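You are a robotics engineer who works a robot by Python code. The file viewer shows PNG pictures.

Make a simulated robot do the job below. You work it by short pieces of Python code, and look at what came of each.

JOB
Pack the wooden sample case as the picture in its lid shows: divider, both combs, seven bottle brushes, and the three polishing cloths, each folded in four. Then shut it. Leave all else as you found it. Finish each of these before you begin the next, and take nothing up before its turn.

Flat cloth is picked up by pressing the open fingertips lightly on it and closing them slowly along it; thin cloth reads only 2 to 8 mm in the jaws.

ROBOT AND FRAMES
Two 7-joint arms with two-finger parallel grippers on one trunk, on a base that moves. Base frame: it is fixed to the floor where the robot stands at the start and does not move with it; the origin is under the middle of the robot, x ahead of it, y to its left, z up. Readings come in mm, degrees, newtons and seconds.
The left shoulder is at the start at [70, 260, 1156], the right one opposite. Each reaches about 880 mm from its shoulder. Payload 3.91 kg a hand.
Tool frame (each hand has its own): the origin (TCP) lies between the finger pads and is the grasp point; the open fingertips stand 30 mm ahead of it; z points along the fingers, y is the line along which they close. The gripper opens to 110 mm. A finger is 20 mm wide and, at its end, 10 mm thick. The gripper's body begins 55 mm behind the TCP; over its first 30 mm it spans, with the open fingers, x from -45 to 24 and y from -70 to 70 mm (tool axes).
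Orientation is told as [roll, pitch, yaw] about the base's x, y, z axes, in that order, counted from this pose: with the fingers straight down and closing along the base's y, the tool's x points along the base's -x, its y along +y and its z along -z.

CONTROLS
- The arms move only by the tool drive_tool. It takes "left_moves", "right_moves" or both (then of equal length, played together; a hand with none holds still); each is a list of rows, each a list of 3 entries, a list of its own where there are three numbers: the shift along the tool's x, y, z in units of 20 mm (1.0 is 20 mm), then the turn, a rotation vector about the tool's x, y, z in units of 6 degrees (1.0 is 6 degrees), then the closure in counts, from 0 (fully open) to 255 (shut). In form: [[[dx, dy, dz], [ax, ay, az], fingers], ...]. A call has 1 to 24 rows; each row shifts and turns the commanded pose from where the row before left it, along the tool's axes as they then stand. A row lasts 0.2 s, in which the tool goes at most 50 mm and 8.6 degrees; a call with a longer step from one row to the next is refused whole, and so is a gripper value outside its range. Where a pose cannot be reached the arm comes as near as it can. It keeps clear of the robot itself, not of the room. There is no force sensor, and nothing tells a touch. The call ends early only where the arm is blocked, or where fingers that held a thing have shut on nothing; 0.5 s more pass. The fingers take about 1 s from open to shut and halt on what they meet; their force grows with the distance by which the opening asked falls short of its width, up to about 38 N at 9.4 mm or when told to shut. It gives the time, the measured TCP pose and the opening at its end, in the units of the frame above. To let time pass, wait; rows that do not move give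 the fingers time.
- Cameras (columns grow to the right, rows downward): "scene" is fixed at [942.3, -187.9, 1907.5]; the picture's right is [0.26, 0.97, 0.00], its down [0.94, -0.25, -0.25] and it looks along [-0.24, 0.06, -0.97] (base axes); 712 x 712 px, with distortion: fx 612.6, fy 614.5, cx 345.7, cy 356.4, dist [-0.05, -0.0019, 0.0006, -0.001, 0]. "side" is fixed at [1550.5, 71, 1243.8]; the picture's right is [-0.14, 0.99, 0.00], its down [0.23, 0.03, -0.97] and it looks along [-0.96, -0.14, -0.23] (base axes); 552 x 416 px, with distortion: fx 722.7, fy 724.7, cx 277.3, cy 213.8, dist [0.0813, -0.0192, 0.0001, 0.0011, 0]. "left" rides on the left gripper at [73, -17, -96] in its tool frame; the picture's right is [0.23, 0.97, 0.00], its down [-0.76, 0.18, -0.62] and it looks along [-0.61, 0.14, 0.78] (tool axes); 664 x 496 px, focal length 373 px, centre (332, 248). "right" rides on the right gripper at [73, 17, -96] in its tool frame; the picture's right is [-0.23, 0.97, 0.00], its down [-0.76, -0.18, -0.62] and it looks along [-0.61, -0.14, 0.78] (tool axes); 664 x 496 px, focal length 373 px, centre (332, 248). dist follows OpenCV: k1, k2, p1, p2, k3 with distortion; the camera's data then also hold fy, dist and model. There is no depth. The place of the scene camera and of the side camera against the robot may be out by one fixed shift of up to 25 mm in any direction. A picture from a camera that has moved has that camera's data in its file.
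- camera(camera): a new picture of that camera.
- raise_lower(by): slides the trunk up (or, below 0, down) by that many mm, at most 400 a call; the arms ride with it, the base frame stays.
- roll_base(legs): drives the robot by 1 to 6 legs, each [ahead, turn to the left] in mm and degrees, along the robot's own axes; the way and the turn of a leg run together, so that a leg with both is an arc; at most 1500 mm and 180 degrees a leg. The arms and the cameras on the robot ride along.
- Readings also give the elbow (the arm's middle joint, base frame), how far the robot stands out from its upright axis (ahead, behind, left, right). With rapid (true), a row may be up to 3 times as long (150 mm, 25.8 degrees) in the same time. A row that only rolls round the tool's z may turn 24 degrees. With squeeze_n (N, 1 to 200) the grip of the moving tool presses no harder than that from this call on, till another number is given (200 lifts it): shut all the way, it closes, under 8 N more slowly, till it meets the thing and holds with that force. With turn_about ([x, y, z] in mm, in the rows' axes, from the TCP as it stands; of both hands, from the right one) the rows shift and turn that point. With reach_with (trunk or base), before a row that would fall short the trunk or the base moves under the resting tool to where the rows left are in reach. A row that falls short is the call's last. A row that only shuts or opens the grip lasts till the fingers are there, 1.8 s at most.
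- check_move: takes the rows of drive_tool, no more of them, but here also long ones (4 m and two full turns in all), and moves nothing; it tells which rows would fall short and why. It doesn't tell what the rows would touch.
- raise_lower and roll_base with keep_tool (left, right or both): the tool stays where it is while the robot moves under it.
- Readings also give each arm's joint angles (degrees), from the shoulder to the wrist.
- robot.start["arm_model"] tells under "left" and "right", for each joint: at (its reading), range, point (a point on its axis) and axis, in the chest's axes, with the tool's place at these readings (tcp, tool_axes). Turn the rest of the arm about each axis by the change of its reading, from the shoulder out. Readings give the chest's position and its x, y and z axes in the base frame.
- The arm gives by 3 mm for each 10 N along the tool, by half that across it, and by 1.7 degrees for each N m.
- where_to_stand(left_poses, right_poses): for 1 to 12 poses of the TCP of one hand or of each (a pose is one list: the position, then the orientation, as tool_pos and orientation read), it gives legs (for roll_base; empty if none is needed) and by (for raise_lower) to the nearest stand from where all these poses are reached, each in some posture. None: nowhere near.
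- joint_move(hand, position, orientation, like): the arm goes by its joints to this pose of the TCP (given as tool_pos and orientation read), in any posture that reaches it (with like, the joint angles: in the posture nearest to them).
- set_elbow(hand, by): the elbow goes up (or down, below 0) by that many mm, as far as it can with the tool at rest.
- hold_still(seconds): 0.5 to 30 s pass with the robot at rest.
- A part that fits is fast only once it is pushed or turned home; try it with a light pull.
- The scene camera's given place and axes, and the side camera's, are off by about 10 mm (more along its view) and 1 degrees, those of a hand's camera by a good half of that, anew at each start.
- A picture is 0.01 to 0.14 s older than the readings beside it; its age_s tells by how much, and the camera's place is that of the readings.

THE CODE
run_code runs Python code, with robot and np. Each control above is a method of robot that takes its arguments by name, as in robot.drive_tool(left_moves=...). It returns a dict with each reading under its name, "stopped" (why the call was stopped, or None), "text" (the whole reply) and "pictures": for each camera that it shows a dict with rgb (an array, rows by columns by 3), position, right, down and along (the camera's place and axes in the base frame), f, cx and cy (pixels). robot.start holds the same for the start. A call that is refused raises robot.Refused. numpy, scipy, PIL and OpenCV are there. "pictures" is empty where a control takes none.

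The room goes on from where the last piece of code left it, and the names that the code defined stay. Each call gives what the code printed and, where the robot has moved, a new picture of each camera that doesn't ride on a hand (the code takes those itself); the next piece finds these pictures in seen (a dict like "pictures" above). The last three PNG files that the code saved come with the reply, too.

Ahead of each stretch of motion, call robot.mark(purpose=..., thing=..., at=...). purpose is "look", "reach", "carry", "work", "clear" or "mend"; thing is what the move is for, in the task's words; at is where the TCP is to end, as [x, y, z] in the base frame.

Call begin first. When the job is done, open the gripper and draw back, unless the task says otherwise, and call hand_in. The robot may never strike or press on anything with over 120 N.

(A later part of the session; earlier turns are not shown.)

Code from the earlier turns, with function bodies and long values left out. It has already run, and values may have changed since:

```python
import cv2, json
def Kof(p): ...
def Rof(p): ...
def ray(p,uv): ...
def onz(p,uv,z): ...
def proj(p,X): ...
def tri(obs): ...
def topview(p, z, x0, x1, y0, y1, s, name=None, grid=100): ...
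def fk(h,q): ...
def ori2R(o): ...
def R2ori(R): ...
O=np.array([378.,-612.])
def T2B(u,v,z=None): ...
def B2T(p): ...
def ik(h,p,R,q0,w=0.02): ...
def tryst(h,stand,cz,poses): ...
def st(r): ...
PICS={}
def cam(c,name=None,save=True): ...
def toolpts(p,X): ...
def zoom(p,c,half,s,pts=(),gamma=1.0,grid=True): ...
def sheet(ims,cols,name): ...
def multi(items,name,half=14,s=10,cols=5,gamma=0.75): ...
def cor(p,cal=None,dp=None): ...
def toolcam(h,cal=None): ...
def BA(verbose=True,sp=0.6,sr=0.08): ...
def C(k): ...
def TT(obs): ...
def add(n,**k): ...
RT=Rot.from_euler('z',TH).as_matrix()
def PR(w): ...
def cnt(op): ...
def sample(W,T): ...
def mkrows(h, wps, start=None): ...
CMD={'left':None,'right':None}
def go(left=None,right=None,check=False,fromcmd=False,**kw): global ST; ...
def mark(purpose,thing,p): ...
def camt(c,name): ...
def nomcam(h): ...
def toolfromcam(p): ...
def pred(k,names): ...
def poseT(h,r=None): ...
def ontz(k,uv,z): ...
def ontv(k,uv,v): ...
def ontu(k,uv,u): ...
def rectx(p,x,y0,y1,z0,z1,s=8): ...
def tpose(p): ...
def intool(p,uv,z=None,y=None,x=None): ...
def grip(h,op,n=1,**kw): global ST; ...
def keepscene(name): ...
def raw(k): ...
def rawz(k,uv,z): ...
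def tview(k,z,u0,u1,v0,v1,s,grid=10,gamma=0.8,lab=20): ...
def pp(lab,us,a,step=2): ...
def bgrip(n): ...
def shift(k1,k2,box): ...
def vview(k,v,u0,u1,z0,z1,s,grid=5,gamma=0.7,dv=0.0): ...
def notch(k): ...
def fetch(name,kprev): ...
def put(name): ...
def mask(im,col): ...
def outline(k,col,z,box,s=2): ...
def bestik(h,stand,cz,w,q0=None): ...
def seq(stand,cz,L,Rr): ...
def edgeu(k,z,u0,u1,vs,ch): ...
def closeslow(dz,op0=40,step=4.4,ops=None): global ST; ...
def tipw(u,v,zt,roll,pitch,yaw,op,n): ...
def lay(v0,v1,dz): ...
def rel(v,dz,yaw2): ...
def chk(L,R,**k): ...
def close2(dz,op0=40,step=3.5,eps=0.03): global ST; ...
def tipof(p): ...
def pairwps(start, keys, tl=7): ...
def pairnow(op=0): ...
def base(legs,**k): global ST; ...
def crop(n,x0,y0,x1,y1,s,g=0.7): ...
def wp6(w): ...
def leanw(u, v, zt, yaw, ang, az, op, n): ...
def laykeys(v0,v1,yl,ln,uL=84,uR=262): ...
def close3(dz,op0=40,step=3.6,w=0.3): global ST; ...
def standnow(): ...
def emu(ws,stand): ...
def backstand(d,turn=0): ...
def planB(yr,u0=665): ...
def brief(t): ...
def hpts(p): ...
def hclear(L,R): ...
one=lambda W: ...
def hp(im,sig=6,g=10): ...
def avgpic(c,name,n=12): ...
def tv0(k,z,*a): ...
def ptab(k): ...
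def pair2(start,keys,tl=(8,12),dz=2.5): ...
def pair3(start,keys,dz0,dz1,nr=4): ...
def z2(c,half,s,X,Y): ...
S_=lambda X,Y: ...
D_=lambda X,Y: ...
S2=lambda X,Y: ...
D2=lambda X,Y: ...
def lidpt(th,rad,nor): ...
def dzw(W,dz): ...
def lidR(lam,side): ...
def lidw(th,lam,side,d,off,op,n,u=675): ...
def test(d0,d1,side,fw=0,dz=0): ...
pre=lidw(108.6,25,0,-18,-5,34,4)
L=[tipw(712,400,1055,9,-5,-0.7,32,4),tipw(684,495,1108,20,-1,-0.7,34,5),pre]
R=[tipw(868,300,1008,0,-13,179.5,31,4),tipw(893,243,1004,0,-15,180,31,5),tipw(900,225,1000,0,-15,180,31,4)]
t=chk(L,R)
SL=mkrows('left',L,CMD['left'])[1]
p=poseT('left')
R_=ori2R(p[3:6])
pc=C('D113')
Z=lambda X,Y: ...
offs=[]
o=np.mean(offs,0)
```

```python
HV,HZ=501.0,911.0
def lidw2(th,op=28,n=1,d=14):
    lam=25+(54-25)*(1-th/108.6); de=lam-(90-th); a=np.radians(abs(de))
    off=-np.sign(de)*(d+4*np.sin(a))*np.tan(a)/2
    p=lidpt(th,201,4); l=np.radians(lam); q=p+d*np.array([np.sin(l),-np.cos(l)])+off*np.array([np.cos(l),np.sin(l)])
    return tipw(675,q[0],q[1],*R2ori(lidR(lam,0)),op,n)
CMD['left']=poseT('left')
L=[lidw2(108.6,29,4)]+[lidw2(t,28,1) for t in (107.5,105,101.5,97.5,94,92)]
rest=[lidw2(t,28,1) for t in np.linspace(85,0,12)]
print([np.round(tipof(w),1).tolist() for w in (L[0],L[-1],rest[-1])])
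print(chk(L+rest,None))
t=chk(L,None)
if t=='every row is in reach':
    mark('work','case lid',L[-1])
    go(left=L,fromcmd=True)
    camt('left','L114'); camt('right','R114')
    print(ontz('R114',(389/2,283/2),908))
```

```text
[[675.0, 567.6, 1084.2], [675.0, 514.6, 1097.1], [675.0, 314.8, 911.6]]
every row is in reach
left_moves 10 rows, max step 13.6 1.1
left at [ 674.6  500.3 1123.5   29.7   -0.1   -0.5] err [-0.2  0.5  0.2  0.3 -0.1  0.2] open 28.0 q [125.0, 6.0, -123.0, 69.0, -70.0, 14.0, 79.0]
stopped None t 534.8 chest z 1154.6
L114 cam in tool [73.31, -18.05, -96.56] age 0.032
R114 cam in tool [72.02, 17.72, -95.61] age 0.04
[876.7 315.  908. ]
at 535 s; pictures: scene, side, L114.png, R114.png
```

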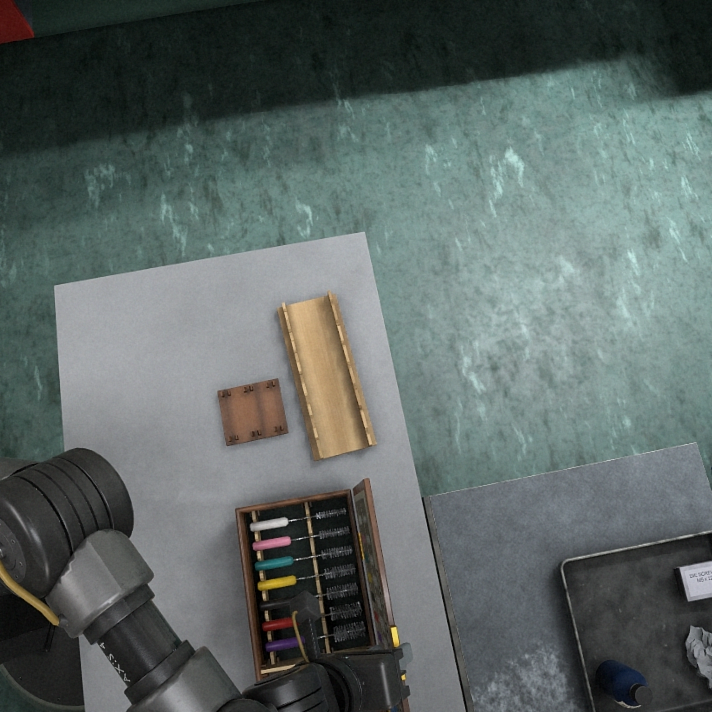

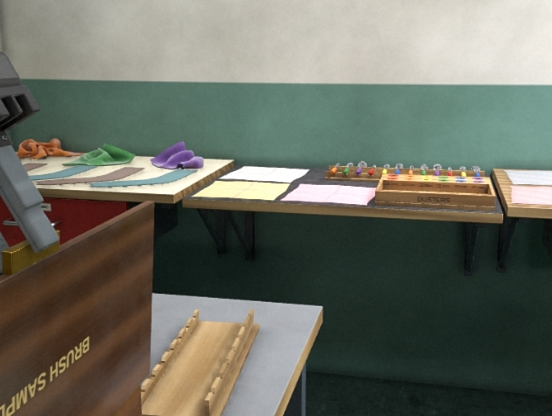

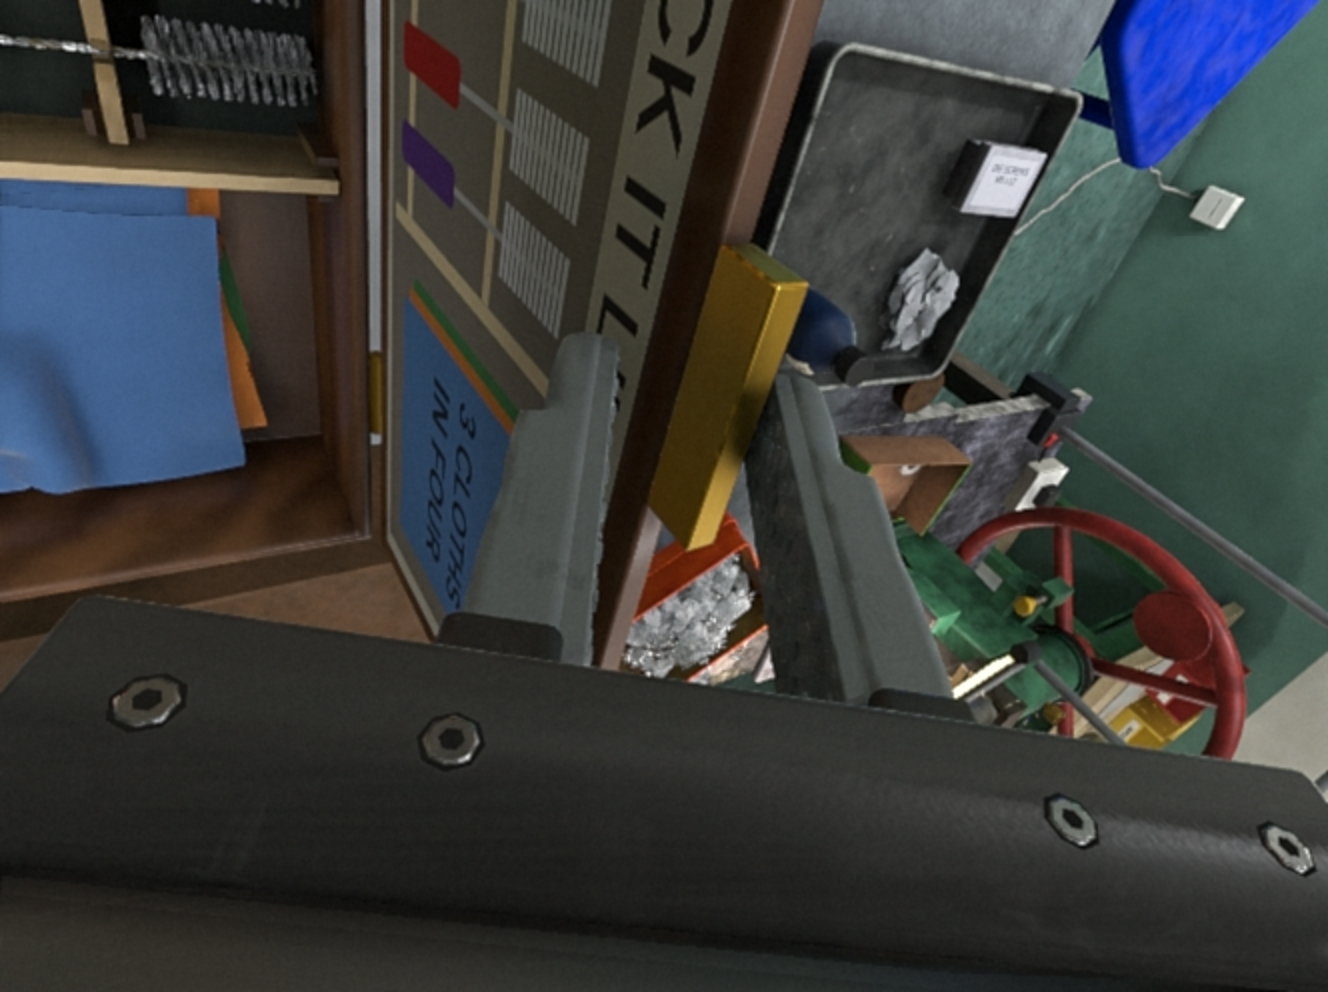

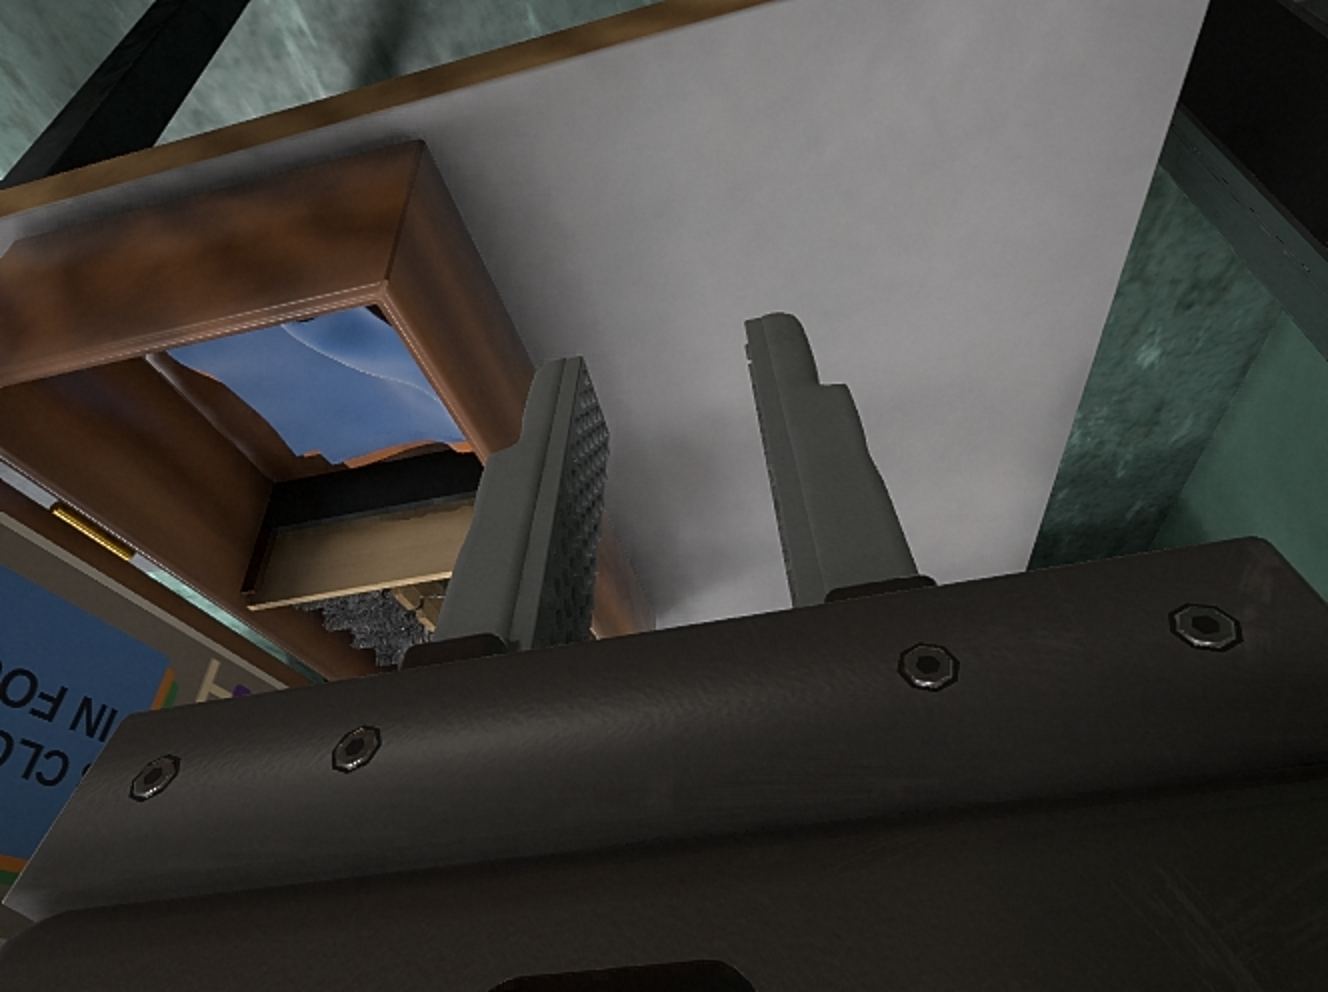

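```python
ths=[90,86.5,82,76.5,70.5,64.5,58.5,52.5,46.5,40.5,34.5,29,24,19,14.5,10.5,7,4.2,2,0.7,0]
L=[lidw2(t,28,1,15) for t in ths]
t=chk(L,None); print(t)
if t=='every row is in reach':
    mark('work','case lid',L[-1])
    go(left=L,fromcmd=True)
    camt('left','L115'); camt('right','R115')
```

```text
every row is in reach
left_moves 21 rows, max step 20.9 1.6
left at [675.7 293.4 927.6  54.1  -0.1  -0.5] err [ 1.   1.9 -1.3  0.1 -0.1  0.2] open 28.0 q [116.0, -22.0, -135.0, 124.0, -83.0, -26.0, 166.0]
stopped None t 539.3 chest z 1154.3
L115 cam in tool [73.47, -17.7, -96.98] age 0.037
R115 cam in tool [72.01, 17.62, -95.6] age 0.045
at 539 s; pictures: scene, side, L115.png, R115.png
```

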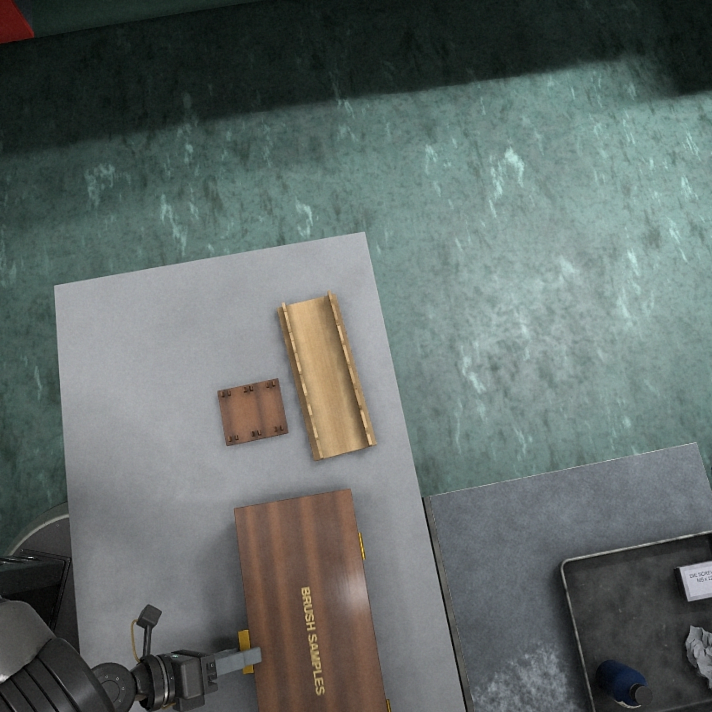

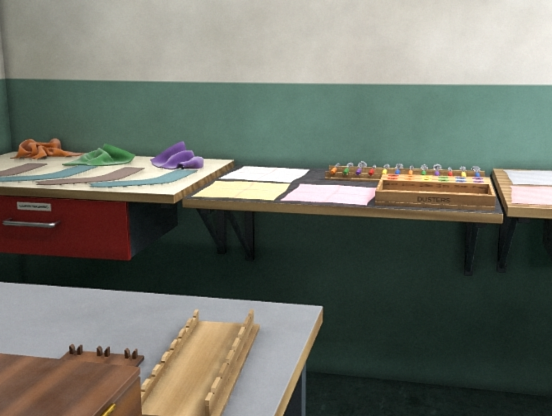

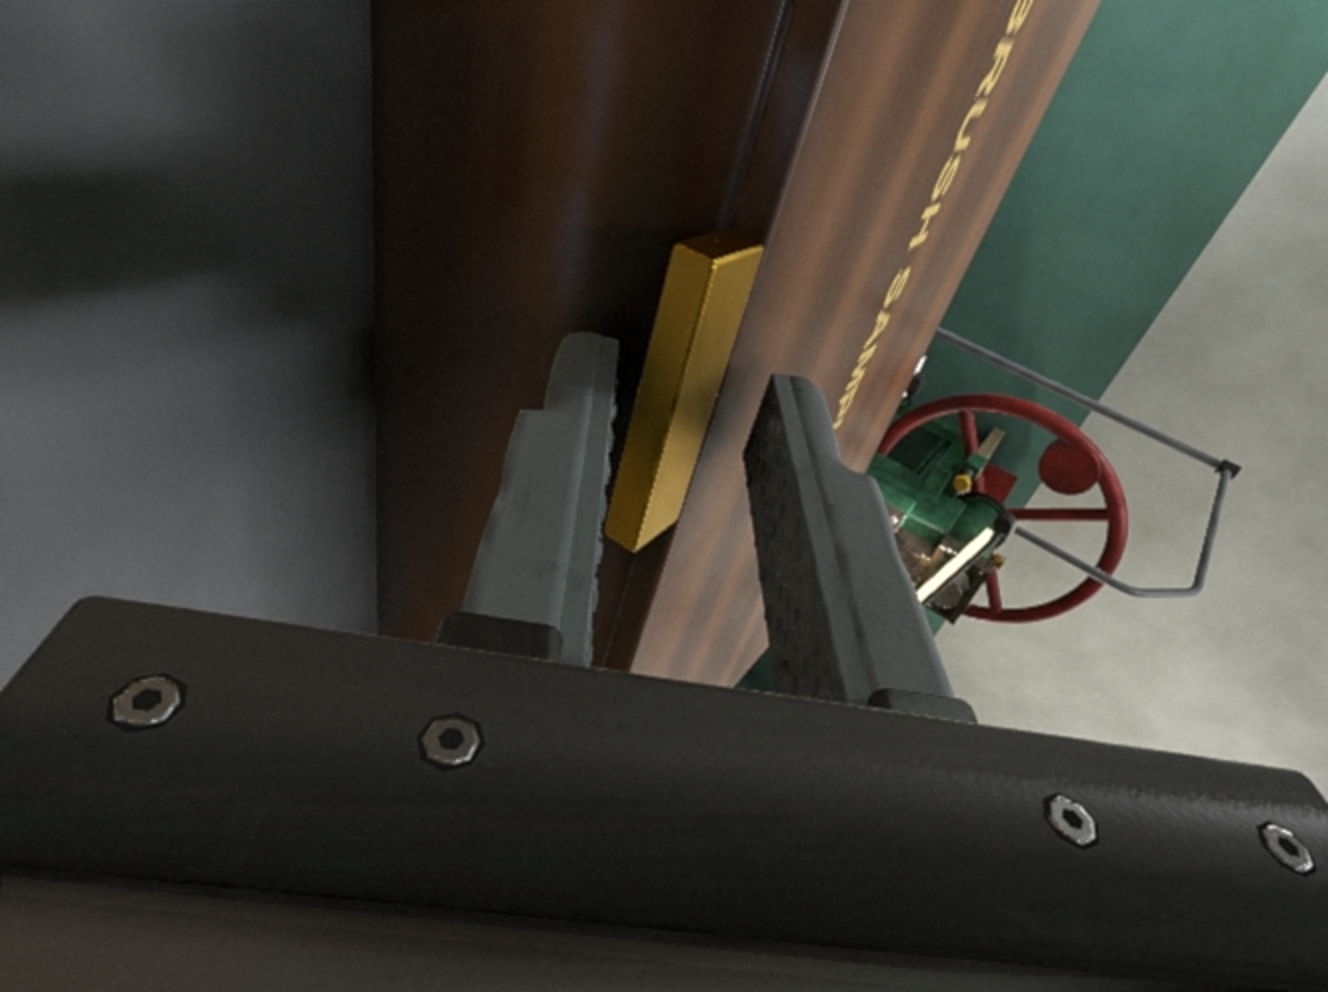

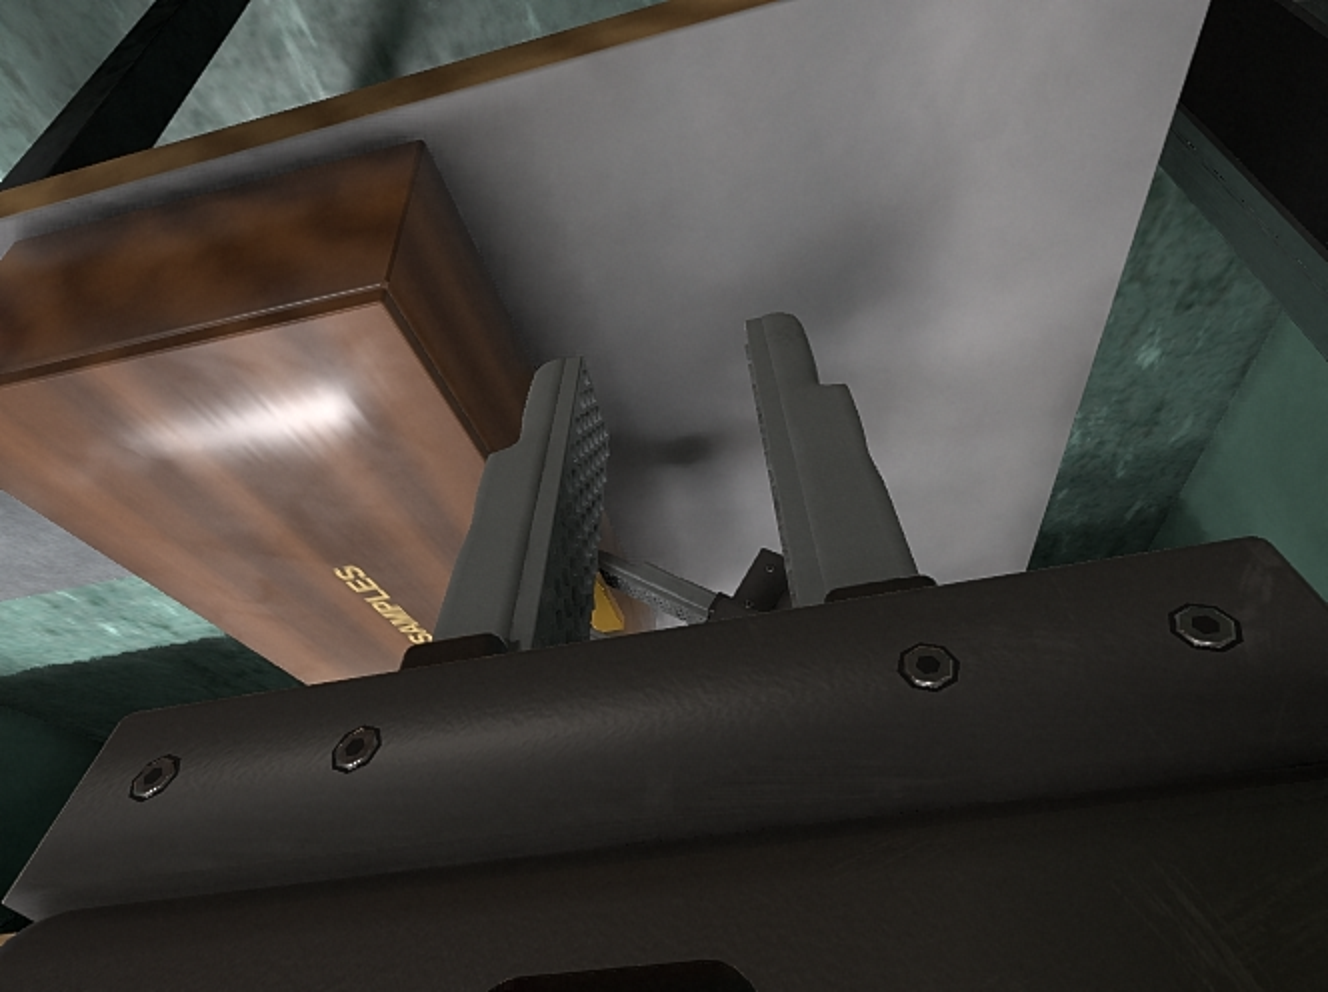

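```python
avgpic('right','R115a',12); avgpic('left','L115a',12)
sheet([vview('L115a',316.3,600,720,890,930,11,gamma=0.4),vview('R115a',314.3,770,890,890,930,11,gamma=0.5)],1,'a.png')
def uview(k,u,v0,v1,z0,z1,s,gamma=0.5):
    p=C(k); V,Z_=np.meshgrid(np.arange(v0,v1,1/s),np.arange(z1,z0,-1/s))
    P=np.stack([u+0.0122*(V-315),V,Z_],-1)@RT.T+np.r_[O,0]; uv=proj(p,P).astype(np.float32)
    im=cv2.remap(p['rgb'],uv[...,0],uv[...,1],cv2.INTER_CUBIC); im=(255*(im/255.)**gamma).astype(np.uint8)
    for z in range(int(z0),int(z1),5): cv2.line(im,(0,int((z1-z)*s)),(25,int((z1-z)*s)),(255,255,0),1); cv2.line(im,(im.shape[1]-25,int((z1-z)*s)),(im.shape[1],int((z1-z)*s)),(255,255,0),1); cv2.putText(im,str(z),(28,int((z1-z)*s)+4),0,0.4,(255,255,255),1)
    return im
sheet([uview('R115a',877,305,505,890,930,8),uview('R114',877,305,505,890,930,8)],1,'b.png')
sheet([crop('L115a',290,0,440,200,5,0.4),crop('R115a',120,90,270,290,5,0.6)],2,'c.png')
p=poseT('left'); R_=ori2R(p[3:6]); print(p[:3]+R_@[0,14,30],p[:3]+R_@[0,-14,30])
```

```text
[676.  325.9 921.4] [675.9 309.5 898.7]
at 539 s; pictures: a.png, b.png, c.png
```

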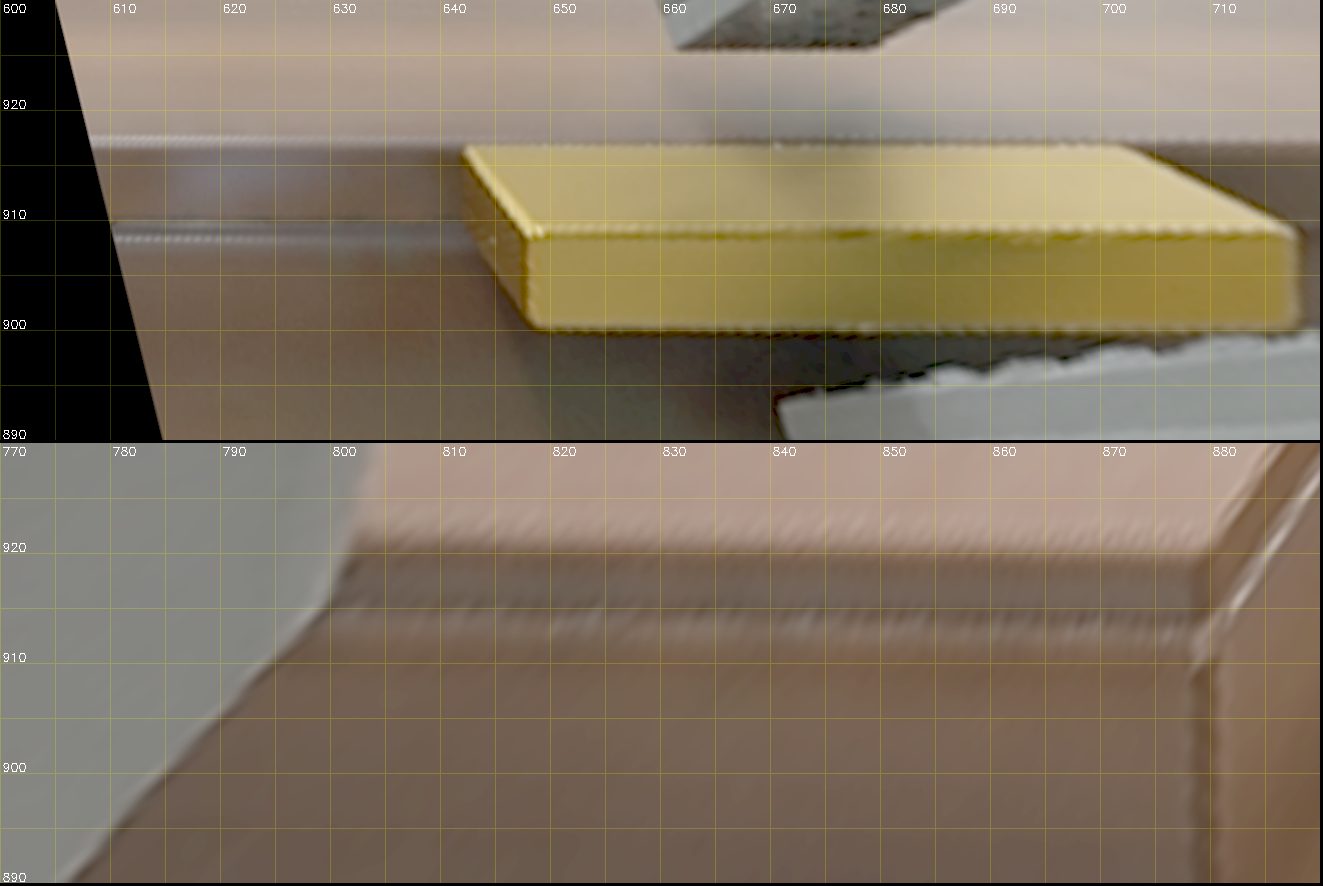

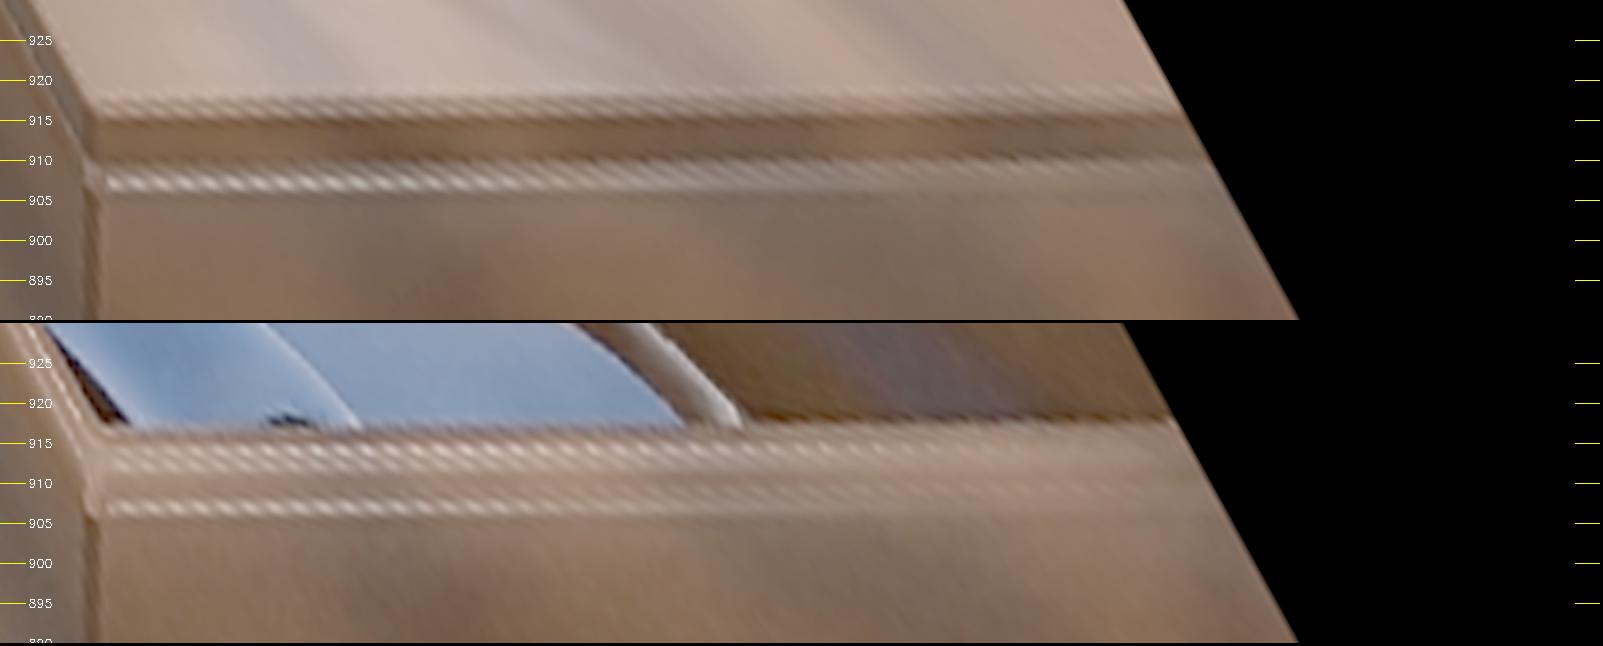

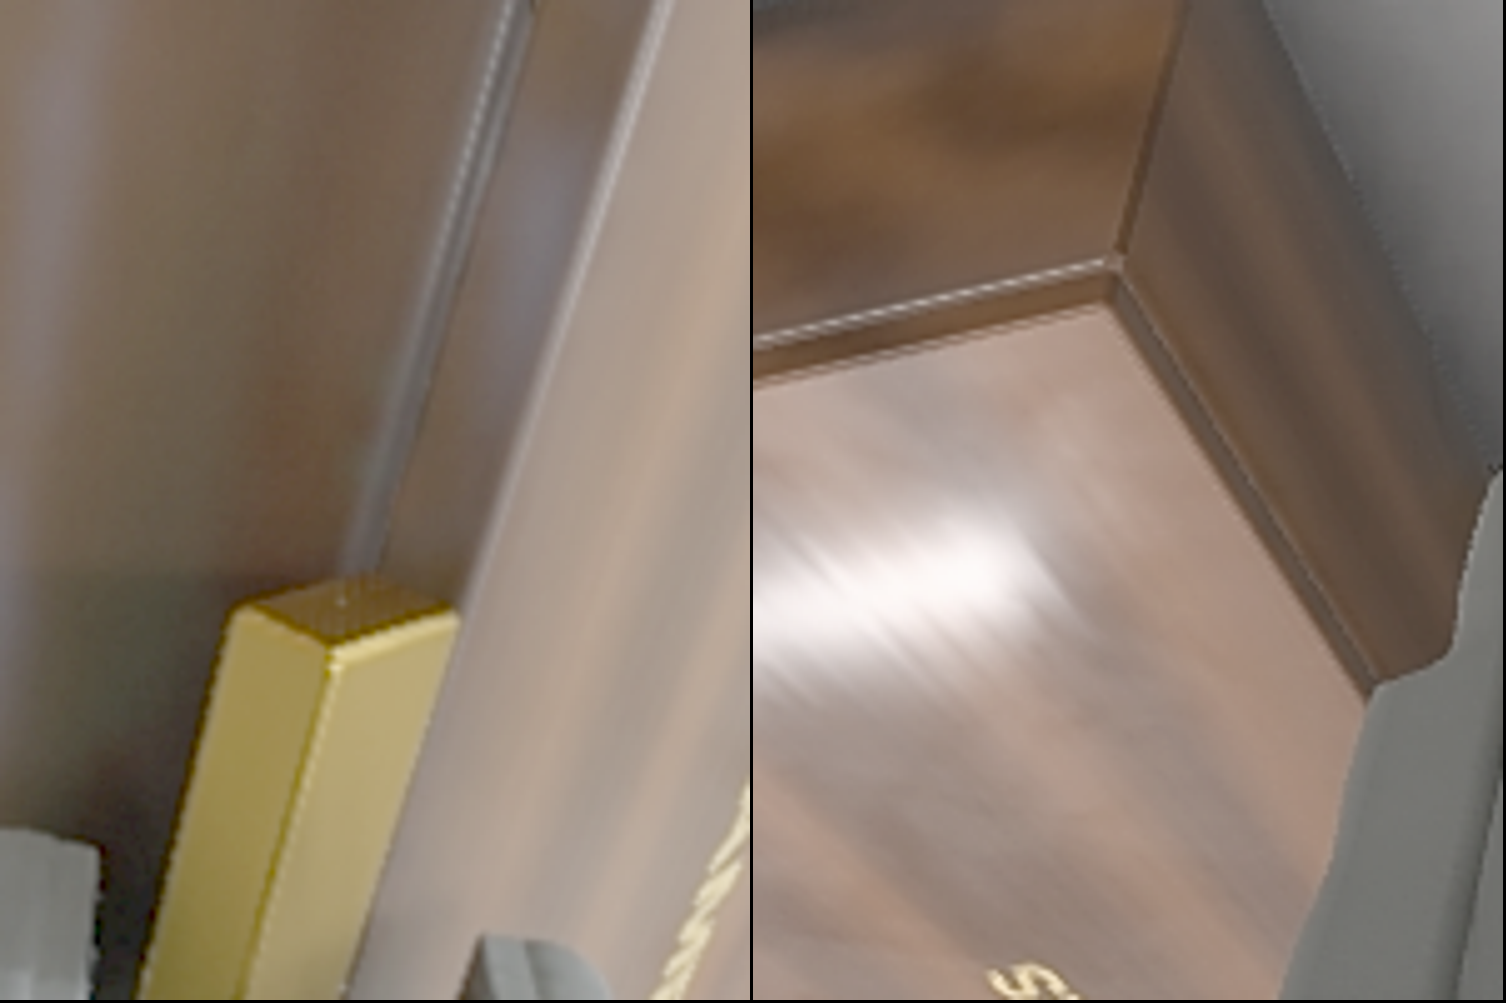

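```python
CMD['left']=poseT('left'); CMD['right']=poseT('right')
tp=tipof(CMD['left']); zt=ori2R(CMD['left'][3:6])[:,2]
a=tp-8*zt; b=tp-42*zt
L=[tipw(*a,53.5,0,-0.6,46,3),tipw(*b,46,0,-0.6,70,4),tipw(640,215,1010,14,-3,0,108,7)]
R=[tipw(900,220,1001,0,-15,180,46,3),tipw(902,205,1005,0,-14,180,70,4),tipw(905,175,1015,0,-12,180,108,7)]
t=chk(L,R); print(t,hclear(L,R))
SL=mkrows('left',L,CMD['left'])
for p,row in zip(SL[1][1:],SL[0]):
    R_=ori2R(p[3:6]); print(np.round(p[:3]+R_@[0,-14,30],1)[1:],np.round(p[:3]+R_@[0,14,30],1)[1:],round(row[2]))
if t=='every row is in reach':
    mark('clear','case lid',L[-1])
    go(left=L,right=R,fromcmd=True)
    camt('left','L116'); camt('right','R116')
```

```text
every row is in reach [157, 157, 156, 156, 154, 153, 151, 151, 153, 158, 165, 173, 182, 191, 196]
[308.  899.8] [324.4 922.5] 179
[305.8 901.4] [322.3 924. ] 164
[302.9 903.5] [319.6 926. ] 148
[298.1 906.8] [315.1 929.1] 134
[291.  911.8] [308.6 933.5] 120
[282.5 917.8] [301.1 938.8] 106
[274.  924.6] [293.4 944.8] 93
[264.4 933.5] [285.1 952.5] 79
[252.9 945.5] [275.1 962.7] 64
[240.4 959.4] [264.1 974.3] 49
[228.  973.9] [253.1 986.4] 34
[216.7 987.7] [242.8 997.8] 22
[207.5 999.1] [ 234.3 1007.2] 12
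[ 201.4 1006.6] [ 228.6 1013.4] 5
left_moves 14 rows, max step 18.8 5.8
right_moves 14 rows, max step 5.4 0.3
left at [ 638.6  206.5 1039.    14.2   -2.8   -0.1] err [ 0.2 -1.2 -0.   0.2  0.2 -0.1] open 107.8 q [133.0, 12.0, -110.0, 132.0, -63.0, 13.0, 137.0]
right at [ 911.2  174.8 1045.     0.3  -12.1  179.9] err [ -0.   -0.2   0.7   0.3  -0.1 359.9] open 107.8 q [129.0, 29.0, -119.0, 114.0, -56.0, 32.0, 70.0]
stopped None t 542.6 chest z 1154.5
L116 cam in tool [73.26, -18.39, -96.23] age 0.04
R116 cam in tool [72.04, 17.79, -95.43] age 0.048
at 543 s; pictures: scene, side, L116.png, R116.png
```

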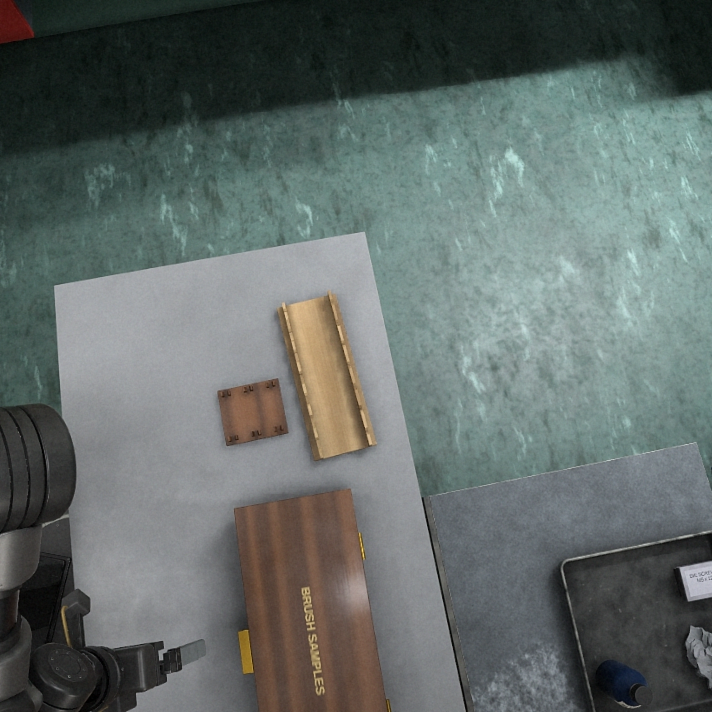

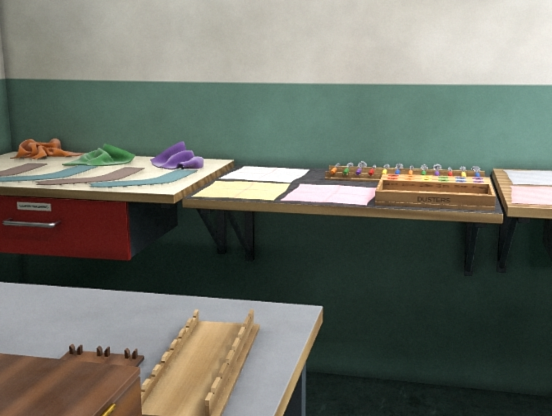

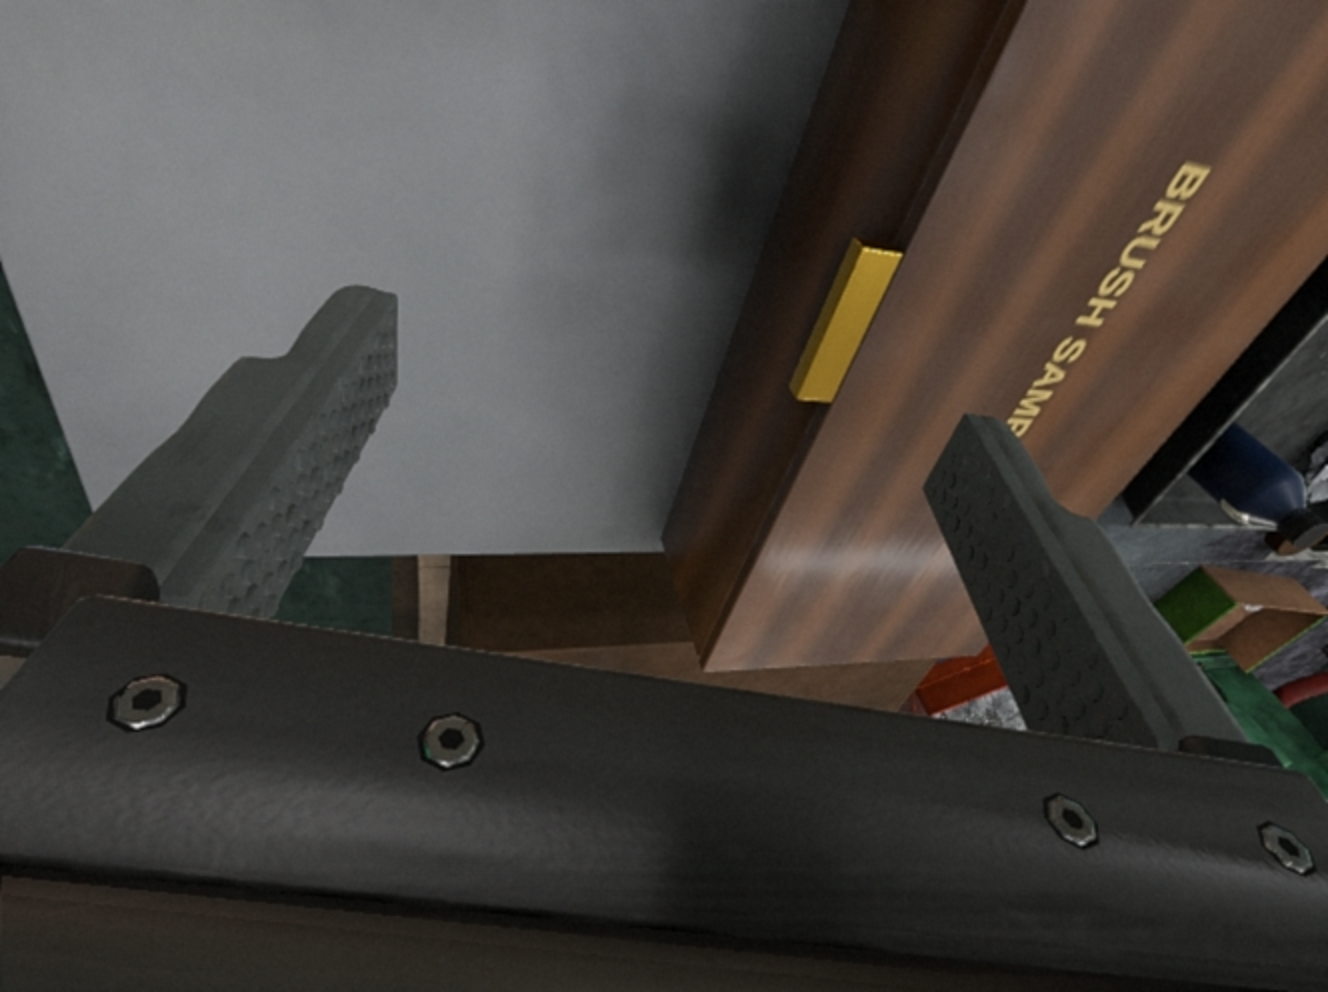

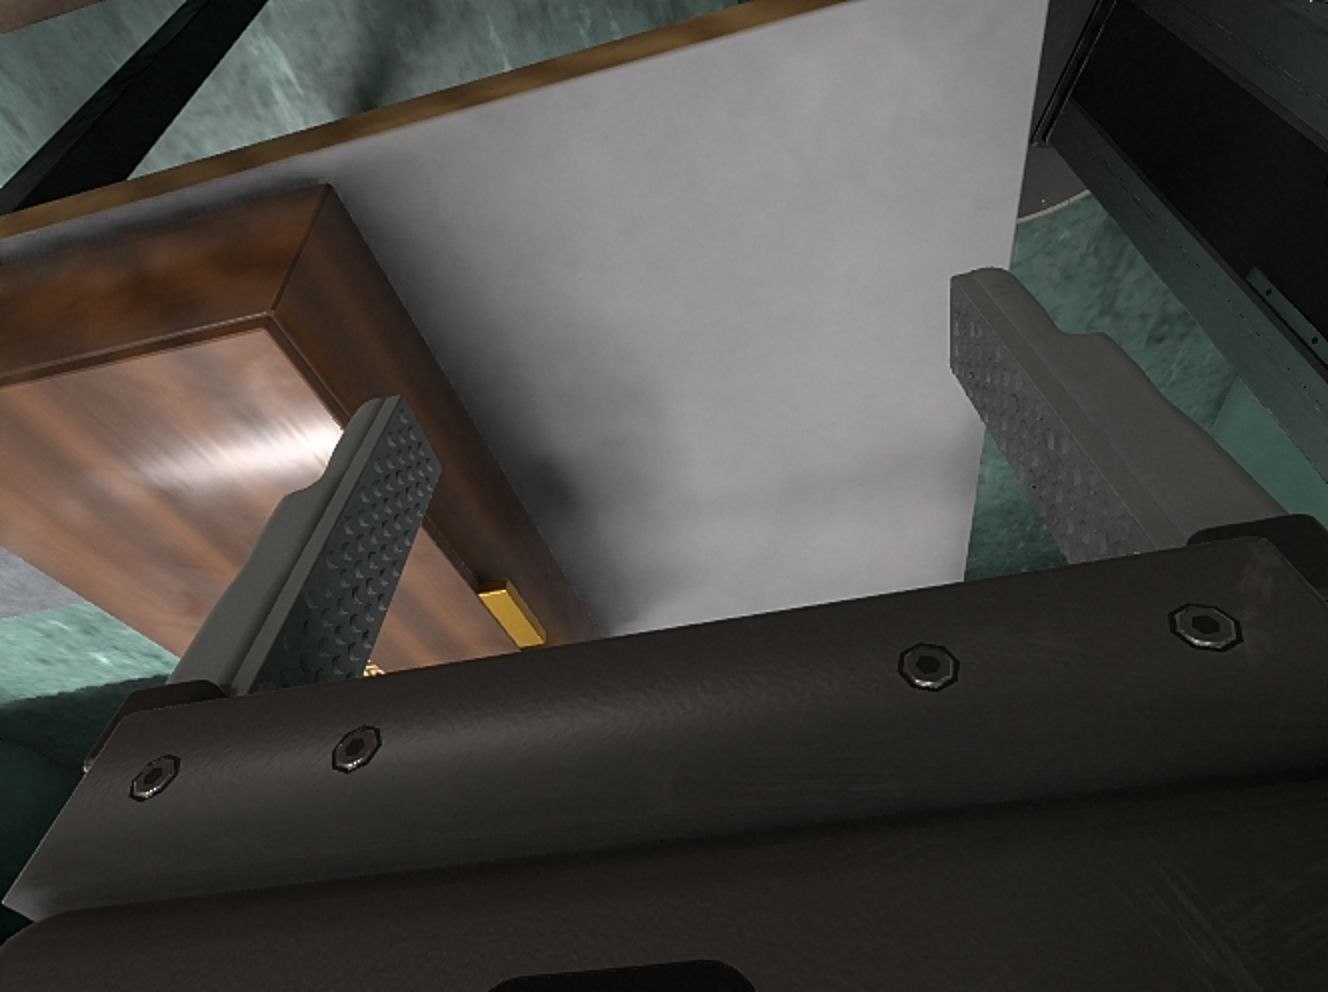

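Request:
hand_in()

```text
Handed in.
```

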